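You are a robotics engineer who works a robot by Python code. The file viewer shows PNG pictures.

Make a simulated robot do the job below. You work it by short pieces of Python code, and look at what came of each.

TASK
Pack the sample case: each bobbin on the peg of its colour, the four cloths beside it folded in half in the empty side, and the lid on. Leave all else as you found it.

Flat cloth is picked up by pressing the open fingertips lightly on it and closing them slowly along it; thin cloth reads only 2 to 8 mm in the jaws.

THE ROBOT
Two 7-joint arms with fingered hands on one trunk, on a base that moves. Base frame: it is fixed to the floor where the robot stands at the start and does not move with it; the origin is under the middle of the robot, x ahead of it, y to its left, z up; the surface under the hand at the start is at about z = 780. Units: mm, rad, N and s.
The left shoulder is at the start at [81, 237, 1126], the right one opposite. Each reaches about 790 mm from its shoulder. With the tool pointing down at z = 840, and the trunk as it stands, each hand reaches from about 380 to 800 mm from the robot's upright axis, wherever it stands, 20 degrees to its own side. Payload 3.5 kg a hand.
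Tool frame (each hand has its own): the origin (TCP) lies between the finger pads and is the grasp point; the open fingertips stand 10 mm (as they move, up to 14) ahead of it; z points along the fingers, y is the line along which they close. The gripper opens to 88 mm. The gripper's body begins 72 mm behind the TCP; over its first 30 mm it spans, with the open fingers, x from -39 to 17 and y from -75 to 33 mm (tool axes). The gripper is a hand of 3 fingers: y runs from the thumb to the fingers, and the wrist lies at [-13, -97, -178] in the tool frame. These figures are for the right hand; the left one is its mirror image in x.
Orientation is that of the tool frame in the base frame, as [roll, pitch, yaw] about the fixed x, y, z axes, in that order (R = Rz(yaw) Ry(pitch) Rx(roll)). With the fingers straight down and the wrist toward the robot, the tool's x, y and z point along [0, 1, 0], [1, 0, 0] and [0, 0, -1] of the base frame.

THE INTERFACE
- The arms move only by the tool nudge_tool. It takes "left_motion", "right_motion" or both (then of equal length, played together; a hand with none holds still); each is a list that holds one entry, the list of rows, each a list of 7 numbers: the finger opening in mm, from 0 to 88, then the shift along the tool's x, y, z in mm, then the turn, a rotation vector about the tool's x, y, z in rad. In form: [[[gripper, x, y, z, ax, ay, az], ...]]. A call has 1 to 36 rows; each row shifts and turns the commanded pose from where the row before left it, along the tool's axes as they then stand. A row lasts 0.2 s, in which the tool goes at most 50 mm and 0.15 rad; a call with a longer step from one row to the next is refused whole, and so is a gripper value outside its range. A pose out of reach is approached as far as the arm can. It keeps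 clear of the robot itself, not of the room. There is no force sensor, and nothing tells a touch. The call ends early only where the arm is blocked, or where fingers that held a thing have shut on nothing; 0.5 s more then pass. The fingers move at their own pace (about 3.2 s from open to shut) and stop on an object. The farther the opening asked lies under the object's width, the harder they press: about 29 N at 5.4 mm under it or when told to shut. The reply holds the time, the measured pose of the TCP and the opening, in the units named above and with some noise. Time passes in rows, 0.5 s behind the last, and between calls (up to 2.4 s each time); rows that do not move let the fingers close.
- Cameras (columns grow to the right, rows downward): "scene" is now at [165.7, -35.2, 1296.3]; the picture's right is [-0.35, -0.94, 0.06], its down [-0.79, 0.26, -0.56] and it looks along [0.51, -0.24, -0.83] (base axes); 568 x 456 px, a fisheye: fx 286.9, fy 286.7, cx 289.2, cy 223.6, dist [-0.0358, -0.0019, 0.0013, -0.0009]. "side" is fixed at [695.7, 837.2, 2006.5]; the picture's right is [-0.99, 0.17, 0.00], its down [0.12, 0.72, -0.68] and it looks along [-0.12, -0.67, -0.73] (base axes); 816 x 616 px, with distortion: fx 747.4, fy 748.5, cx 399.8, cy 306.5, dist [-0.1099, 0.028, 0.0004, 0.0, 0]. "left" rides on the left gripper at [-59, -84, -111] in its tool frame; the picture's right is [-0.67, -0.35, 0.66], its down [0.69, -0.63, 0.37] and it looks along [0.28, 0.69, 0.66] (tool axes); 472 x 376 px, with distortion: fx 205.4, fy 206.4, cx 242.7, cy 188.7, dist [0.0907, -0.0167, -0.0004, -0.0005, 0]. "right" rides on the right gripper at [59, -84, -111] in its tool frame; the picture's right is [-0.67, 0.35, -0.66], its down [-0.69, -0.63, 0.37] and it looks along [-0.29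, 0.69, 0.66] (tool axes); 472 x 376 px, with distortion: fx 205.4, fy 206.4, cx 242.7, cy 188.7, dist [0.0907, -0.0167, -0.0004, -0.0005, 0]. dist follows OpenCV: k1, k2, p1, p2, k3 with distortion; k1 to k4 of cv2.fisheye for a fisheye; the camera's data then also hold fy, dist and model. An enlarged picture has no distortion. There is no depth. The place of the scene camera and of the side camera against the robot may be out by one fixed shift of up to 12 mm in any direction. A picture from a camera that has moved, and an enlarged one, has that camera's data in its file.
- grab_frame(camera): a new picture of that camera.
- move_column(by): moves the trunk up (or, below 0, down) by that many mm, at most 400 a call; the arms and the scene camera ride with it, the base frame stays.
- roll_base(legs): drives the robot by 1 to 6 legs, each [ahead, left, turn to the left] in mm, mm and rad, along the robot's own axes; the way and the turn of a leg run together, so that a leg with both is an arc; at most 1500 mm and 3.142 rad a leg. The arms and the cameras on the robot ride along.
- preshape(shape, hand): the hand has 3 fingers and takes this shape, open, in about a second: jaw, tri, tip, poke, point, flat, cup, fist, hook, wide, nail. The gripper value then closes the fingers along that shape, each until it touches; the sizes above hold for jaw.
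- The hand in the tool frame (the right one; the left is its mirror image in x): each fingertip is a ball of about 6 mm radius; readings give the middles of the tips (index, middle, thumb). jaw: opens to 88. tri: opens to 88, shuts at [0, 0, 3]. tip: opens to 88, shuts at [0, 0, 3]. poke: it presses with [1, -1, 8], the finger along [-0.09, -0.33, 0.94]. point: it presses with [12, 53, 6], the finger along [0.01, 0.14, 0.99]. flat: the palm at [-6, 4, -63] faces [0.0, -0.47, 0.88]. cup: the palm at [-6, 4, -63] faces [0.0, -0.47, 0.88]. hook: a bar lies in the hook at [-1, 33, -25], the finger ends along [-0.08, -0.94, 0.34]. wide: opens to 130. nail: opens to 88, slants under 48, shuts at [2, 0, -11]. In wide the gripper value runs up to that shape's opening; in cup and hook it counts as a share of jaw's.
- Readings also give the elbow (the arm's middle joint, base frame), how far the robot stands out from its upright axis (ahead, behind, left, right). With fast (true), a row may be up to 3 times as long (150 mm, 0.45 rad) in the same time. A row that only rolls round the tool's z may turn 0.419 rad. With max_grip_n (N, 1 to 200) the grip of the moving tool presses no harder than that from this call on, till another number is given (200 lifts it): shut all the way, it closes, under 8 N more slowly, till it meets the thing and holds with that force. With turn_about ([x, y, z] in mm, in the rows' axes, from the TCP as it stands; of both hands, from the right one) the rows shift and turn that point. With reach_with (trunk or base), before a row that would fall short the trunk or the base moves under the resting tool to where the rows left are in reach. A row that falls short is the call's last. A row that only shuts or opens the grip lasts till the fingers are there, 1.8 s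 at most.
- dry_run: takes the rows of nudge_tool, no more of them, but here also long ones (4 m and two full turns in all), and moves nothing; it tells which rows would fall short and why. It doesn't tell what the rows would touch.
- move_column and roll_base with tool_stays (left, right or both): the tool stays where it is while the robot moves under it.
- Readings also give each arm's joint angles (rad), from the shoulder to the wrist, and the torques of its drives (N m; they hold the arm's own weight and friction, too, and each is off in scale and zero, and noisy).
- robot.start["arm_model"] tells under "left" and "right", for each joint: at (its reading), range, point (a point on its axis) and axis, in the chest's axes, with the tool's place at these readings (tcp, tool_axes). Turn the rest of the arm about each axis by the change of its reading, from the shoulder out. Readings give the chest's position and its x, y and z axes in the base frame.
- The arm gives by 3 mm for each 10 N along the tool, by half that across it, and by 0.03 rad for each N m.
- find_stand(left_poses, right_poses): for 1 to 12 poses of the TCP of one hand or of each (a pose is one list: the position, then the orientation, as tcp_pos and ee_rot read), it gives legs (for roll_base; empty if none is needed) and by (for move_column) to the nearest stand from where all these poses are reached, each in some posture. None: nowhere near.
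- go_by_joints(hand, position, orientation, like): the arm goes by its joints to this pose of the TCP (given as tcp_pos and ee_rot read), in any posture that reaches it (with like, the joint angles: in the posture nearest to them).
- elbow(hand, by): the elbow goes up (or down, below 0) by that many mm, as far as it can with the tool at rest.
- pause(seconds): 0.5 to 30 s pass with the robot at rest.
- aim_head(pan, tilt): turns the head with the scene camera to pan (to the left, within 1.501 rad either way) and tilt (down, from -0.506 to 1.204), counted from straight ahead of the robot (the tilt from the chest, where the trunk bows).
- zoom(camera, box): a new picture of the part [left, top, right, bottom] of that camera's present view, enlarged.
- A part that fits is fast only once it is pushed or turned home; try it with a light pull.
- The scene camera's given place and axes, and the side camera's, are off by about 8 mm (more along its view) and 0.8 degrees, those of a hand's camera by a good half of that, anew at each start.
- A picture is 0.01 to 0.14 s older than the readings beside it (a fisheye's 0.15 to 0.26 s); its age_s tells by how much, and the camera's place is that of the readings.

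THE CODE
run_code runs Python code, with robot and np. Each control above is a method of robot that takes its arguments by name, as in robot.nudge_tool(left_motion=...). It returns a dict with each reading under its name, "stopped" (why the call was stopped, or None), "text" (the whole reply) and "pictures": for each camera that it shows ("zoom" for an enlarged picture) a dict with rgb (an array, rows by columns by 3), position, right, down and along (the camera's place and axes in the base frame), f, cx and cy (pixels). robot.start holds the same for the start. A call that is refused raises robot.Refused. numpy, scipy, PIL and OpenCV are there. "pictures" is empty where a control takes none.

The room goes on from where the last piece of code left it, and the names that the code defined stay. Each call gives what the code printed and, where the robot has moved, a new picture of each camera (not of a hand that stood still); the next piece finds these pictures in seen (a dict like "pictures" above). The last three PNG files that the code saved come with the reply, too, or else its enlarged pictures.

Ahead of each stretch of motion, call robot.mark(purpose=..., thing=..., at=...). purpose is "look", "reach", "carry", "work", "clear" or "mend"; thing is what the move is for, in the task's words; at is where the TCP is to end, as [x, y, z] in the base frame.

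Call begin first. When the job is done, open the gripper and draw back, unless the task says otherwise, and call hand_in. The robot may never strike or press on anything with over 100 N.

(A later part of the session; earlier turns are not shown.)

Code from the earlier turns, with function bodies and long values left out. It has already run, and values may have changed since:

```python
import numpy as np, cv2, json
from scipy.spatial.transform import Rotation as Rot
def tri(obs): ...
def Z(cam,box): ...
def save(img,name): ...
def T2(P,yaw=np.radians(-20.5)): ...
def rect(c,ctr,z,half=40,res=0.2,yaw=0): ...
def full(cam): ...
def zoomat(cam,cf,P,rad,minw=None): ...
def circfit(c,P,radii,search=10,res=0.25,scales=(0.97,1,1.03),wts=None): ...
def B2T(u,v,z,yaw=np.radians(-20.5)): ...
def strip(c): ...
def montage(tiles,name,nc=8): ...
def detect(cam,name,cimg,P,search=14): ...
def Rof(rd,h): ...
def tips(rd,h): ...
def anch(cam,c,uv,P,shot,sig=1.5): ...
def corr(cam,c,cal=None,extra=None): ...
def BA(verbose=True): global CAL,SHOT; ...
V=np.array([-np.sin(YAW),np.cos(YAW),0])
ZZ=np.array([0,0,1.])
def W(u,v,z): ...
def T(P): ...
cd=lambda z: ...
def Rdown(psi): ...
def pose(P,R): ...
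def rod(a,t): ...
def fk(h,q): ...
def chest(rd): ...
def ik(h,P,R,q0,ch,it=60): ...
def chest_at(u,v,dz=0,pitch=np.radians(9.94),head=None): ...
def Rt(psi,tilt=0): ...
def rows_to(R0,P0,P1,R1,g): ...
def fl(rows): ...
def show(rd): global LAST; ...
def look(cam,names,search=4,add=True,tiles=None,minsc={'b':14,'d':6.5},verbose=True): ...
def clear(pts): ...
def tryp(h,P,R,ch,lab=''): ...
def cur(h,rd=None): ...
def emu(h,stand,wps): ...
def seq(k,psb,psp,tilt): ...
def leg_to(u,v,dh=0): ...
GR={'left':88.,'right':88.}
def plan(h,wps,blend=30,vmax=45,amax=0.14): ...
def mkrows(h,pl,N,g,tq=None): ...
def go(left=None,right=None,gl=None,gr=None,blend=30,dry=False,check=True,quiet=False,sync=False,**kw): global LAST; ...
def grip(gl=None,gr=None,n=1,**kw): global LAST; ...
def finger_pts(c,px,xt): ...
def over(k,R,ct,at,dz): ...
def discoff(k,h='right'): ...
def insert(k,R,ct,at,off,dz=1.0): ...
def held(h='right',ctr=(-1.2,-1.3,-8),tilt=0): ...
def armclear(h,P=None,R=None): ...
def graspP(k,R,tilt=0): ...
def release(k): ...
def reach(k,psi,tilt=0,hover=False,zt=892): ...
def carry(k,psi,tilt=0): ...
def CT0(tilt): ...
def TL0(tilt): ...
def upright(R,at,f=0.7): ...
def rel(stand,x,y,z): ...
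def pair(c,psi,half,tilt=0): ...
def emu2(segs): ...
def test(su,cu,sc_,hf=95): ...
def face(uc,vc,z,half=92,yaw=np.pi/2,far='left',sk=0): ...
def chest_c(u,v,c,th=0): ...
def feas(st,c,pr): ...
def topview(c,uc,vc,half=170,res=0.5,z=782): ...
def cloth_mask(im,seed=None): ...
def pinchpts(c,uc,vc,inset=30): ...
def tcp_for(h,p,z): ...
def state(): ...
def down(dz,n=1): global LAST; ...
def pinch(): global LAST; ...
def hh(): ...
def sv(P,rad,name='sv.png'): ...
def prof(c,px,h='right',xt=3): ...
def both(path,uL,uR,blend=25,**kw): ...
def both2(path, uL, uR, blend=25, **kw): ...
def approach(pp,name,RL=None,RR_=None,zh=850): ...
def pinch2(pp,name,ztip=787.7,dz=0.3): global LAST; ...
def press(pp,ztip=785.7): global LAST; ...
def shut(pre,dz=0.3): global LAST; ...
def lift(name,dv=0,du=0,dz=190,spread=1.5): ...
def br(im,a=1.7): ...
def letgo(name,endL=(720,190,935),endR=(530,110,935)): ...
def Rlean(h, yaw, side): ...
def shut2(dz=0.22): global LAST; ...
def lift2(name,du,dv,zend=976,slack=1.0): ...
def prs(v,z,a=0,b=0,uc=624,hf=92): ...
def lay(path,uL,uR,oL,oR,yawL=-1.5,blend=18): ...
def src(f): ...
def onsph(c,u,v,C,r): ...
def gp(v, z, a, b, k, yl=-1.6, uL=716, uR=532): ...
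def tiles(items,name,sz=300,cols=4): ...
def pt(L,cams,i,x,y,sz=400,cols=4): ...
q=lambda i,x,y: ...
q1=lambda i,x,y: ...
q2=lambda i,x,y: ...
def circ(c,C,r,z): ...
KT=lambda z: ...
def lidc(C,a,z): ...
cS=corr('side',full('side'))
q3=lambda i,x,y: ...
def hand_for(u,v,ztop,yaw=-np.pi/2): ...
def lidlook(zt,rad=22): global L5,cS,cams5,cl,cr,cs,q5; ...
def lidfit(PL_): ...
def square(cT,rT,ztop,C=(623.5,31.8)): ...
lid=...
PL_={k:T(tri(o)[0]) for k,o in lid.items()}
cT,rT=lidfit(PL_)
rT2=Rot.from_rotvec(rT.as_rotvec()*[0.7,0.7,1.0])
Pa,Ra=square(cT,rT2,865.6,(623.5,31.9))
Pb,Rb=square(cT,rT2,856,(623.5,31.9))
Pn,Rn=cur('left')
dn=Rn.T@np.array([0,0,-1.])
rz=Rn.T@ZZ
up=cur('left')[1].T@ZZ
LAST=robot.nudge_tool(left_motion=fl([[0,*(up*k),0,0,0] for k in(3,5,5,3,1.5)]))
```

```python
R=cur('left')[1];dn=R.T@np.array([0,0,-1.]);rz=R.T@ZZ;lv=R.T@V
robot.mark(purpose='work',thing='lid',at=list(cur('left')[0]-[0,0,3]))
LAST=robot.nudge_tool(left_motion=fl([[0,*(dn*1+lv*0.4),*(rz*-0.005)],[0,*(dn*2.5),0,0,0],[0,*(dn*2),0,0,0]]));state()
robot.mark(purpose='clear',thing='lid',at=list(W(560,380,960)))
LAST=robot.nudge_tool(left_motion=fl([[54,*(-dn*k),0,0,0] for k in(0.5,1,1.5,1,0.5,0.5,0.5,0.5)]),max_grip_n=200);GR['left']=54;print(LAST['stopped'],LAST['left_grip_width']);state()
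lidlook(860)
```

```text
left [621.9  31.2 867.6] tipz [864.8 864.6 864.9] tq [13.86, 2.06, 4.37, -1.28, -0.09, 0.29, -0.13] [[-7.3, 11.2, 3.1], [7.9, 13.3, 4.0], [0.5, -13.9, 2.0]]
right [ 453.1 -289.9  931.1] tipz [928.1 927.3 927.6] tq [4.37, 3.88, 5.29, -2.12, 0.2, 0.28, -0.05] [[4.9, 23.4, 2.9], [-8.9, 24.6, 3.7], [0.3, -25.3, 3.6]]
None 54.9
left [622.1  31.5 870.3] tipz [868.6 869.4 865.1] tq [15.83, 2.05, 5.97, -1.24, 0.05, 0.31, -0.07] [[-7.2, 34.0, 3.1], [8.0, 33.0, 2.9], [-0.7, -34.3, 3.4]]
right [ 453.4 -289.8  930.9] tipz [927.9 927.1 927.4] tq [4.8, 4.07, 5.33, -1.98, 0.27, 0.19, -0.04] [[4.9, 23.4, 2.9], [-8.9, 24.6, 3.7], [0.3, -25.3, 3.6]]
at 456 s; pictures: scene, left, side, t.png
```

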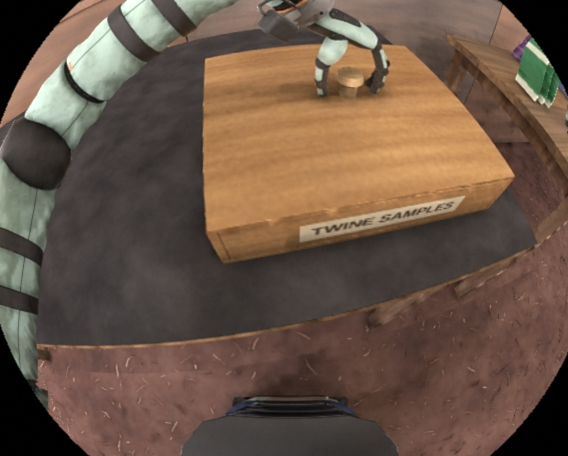

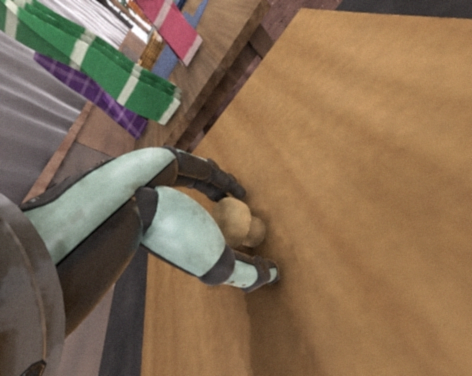

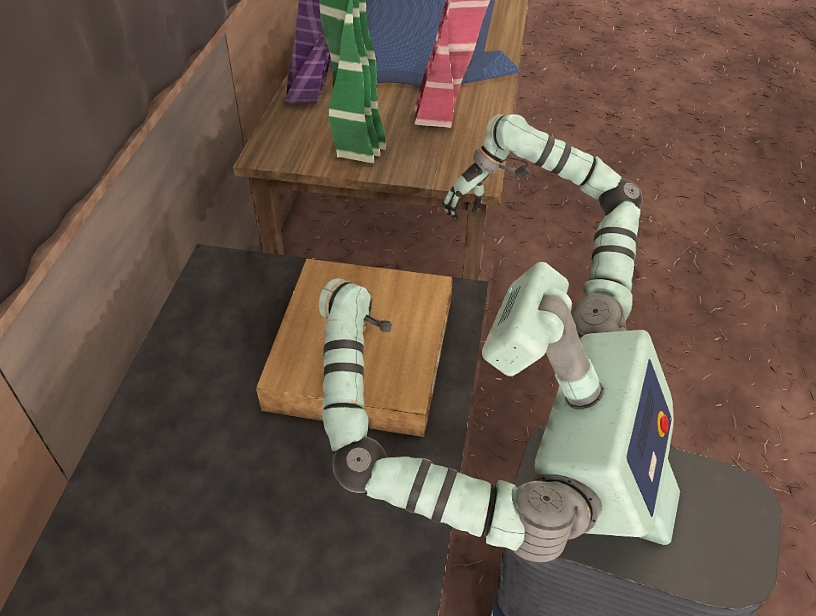

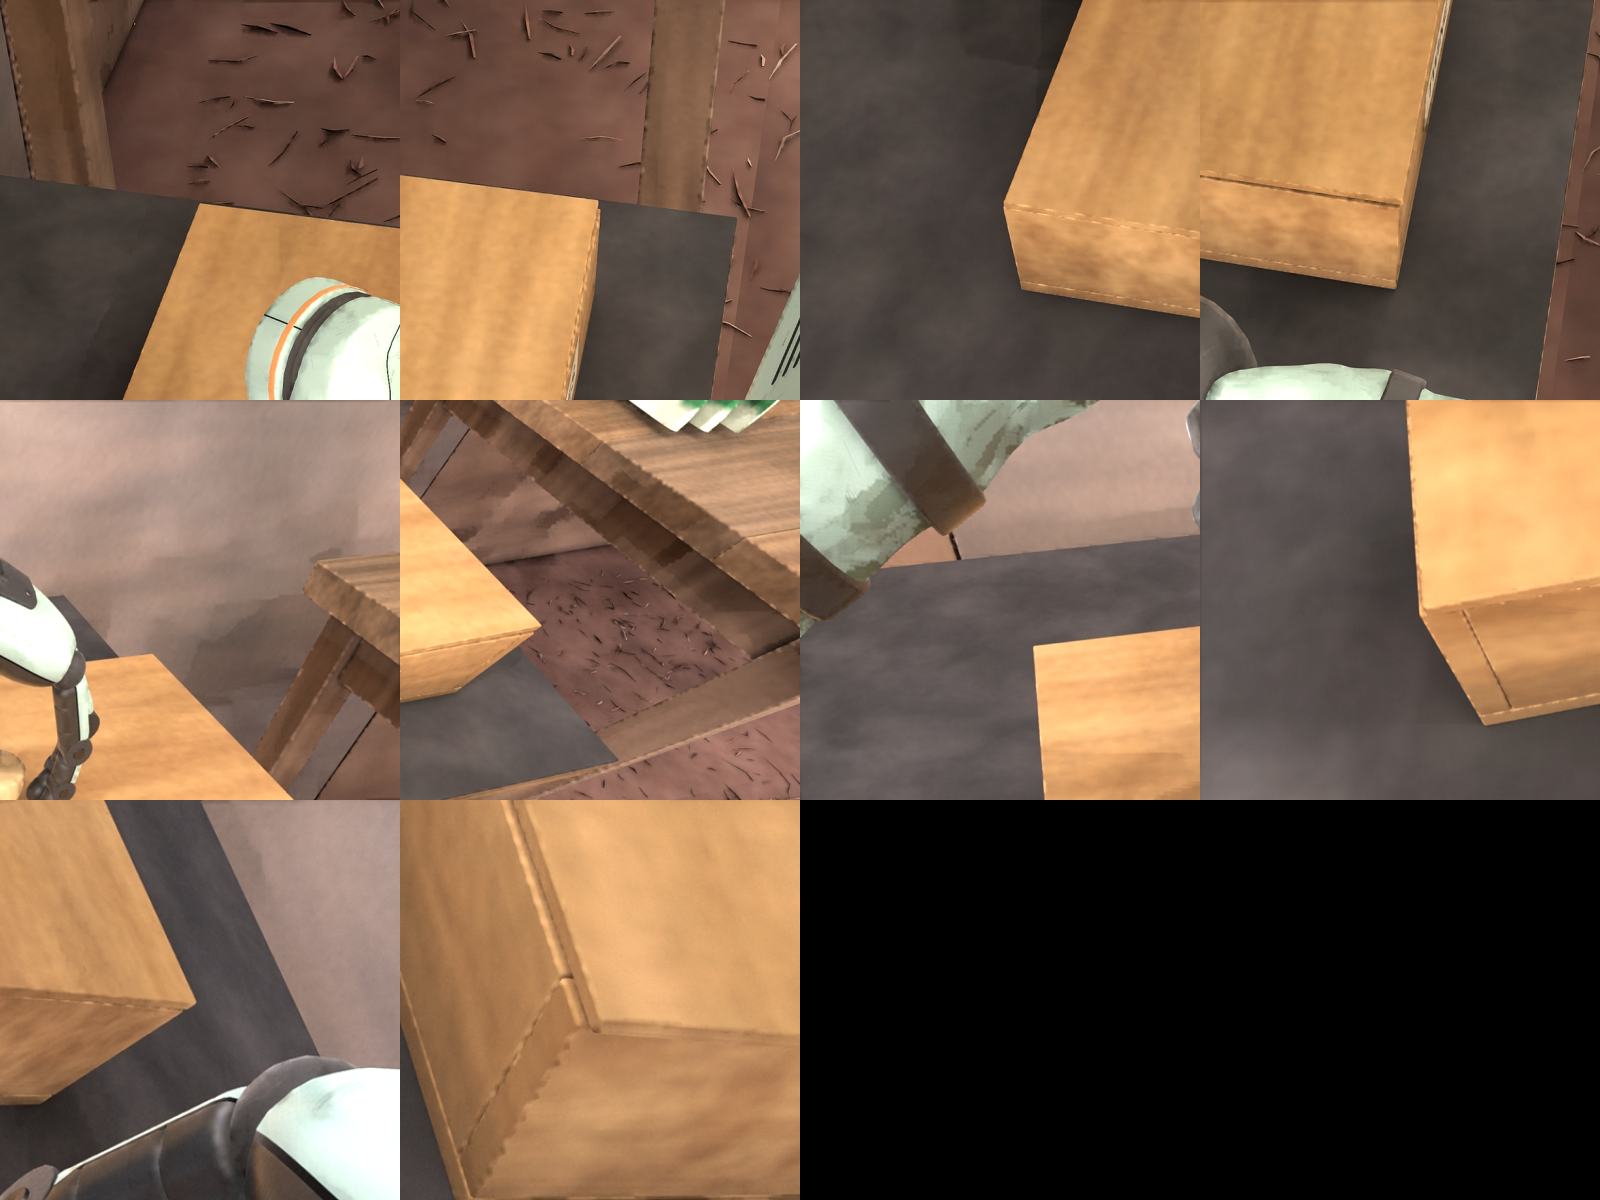

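```python
P,R=cur('left')
robot.mark(purpose='clear',thing='lid',at=list(W(590,370,965)))
go(left=[(P+[0,0,62],R,16),(W(612,190,960),Rt(-1.1,0),35),(W(590,370,965),Rt(-0.55,0),35)],gl=70,blend=22)
lidlook(860)
zs=sv(W(623,32,830),230)
K=corr('side',zoomat('side',cS,W(625,32,830),230));save(br(K['rgb'],1.2),'k1.png')
```

```text
t 460.1 stopped: None
  left T [591.6 369.7 965.5] g 70.3 elbow [ 398.  661. 1012.] q [2.23, 1.7, -0.99, 2.02, 2.34, -1.77, 1.13]
  right T [ 453.6 -289.3  931. ] g 35.3 elbow [ 114. -313. 1002.] q [1.79, 2.01, -0.93, 1.6, 2.79, -1.69, -0.09]
  base [ 13.6 238.5] -0.202 trunk [-19.0, 435.0]
   ["left joints allow a turn about the tool's z of: [0.873, -1.396]"]
  err left [ 1.6 -0.3  0.5] [-0. -0. -7.] rows 15
at 460 s; pictures: scene, left, side, t.png, sv.png, k1.png
```

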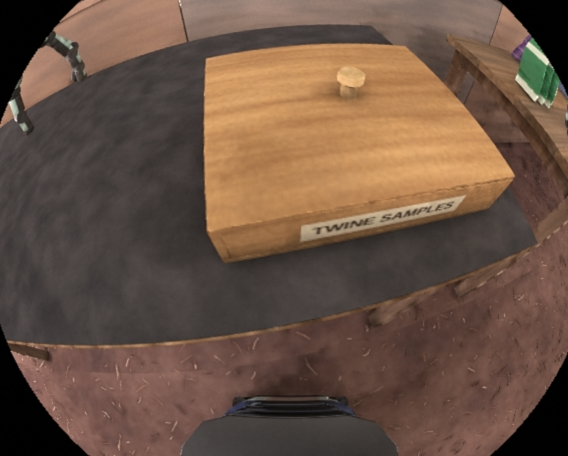

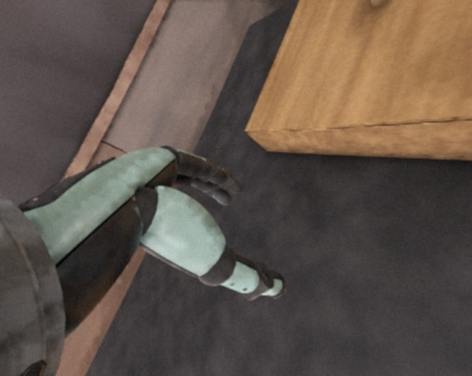

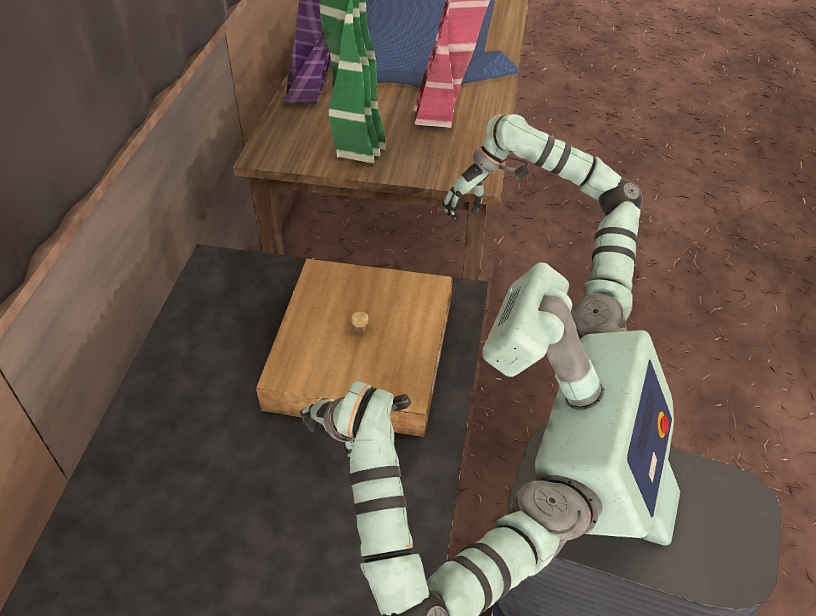

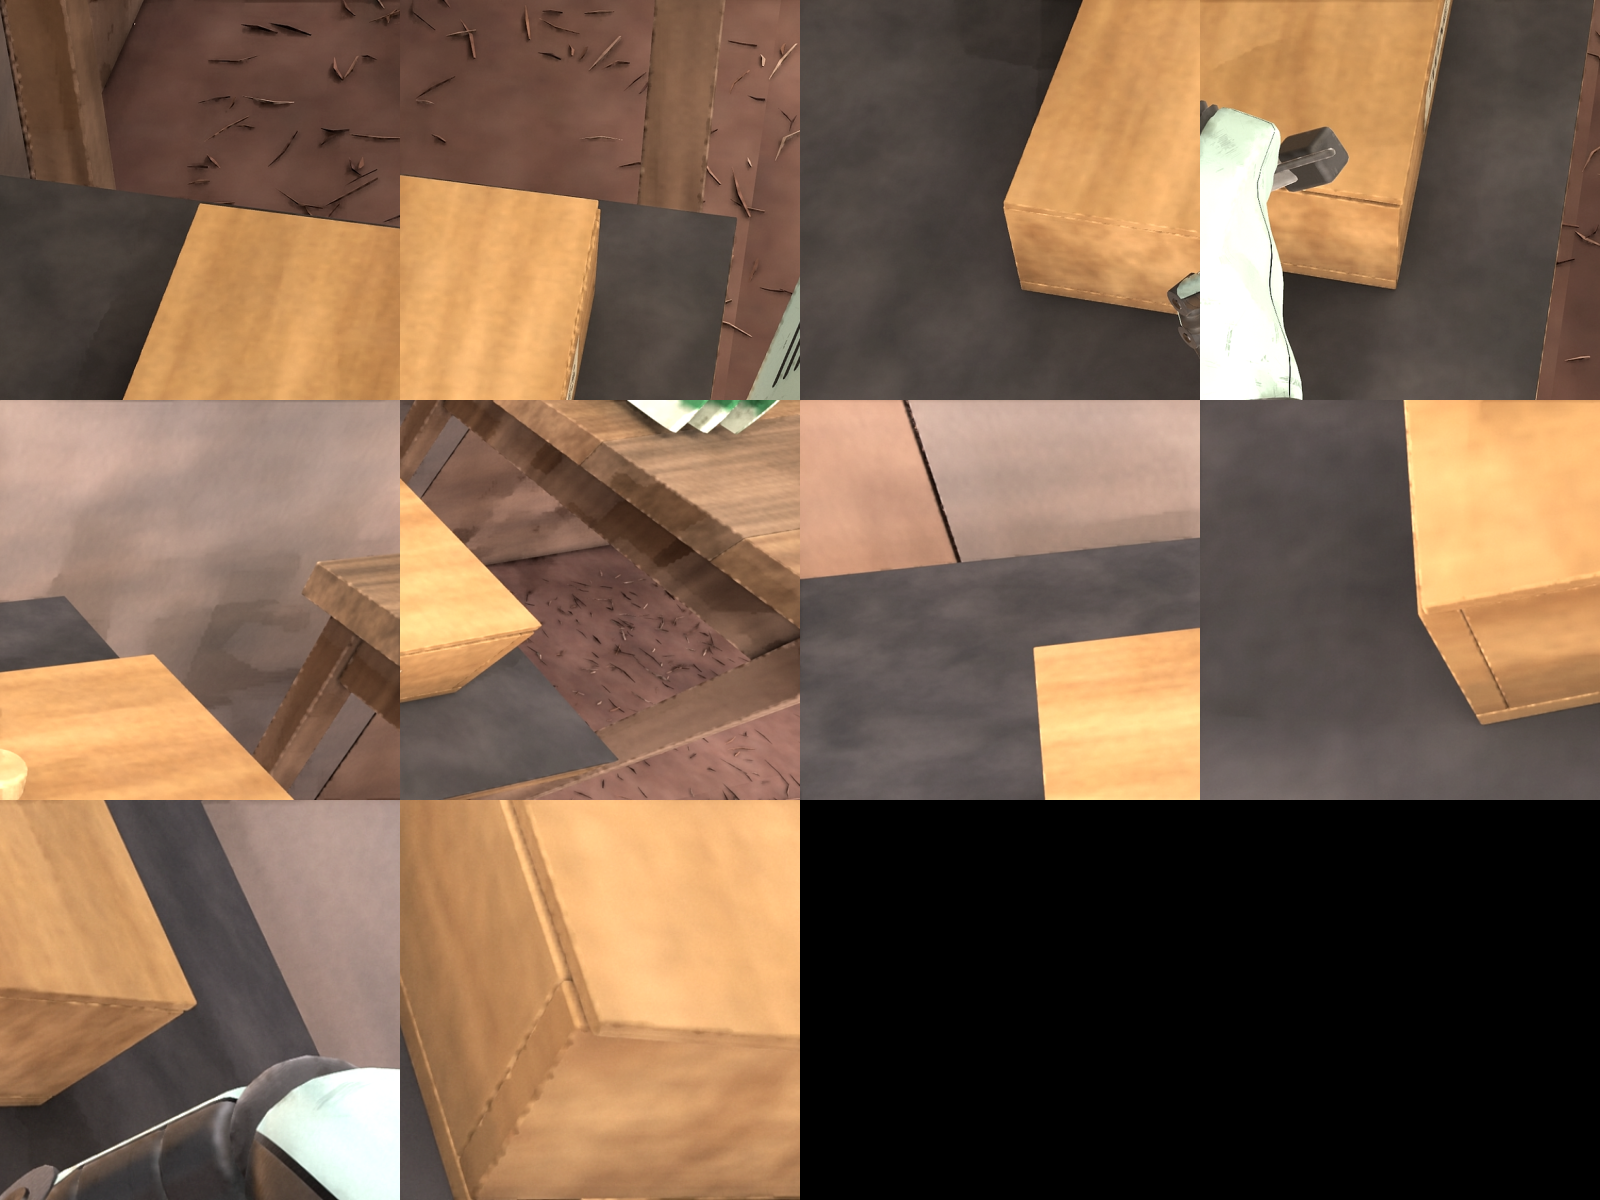

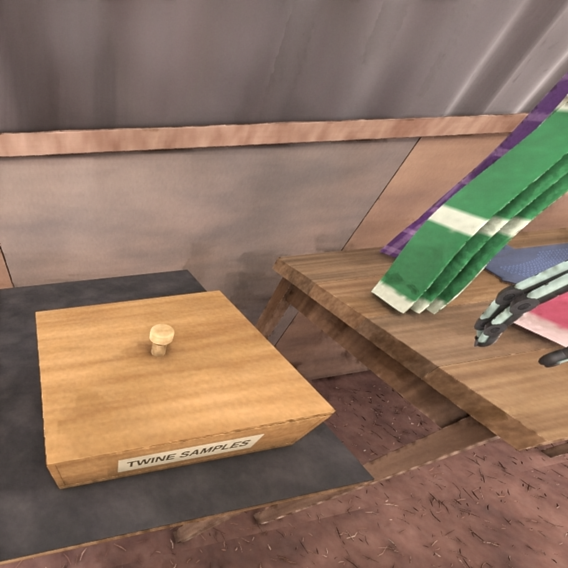

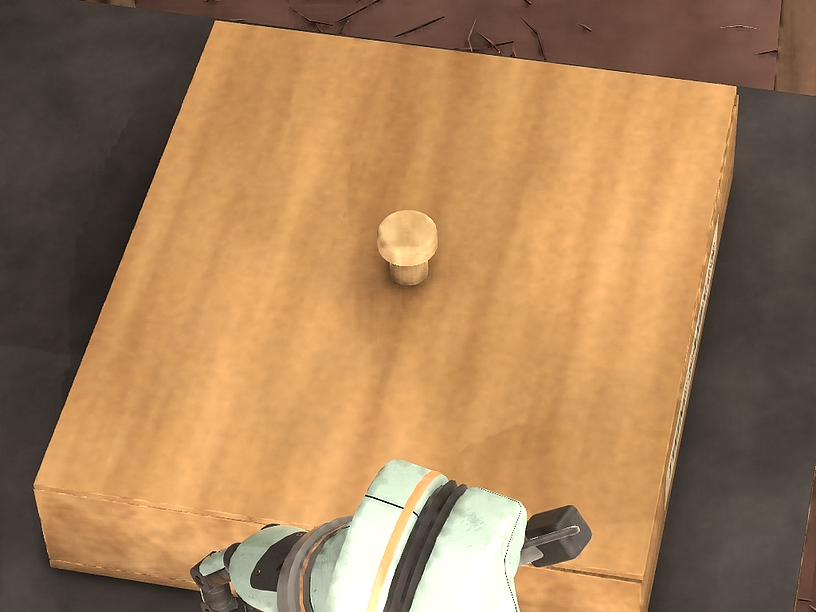

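Request:
hand_in()

```text
Handed in.
```

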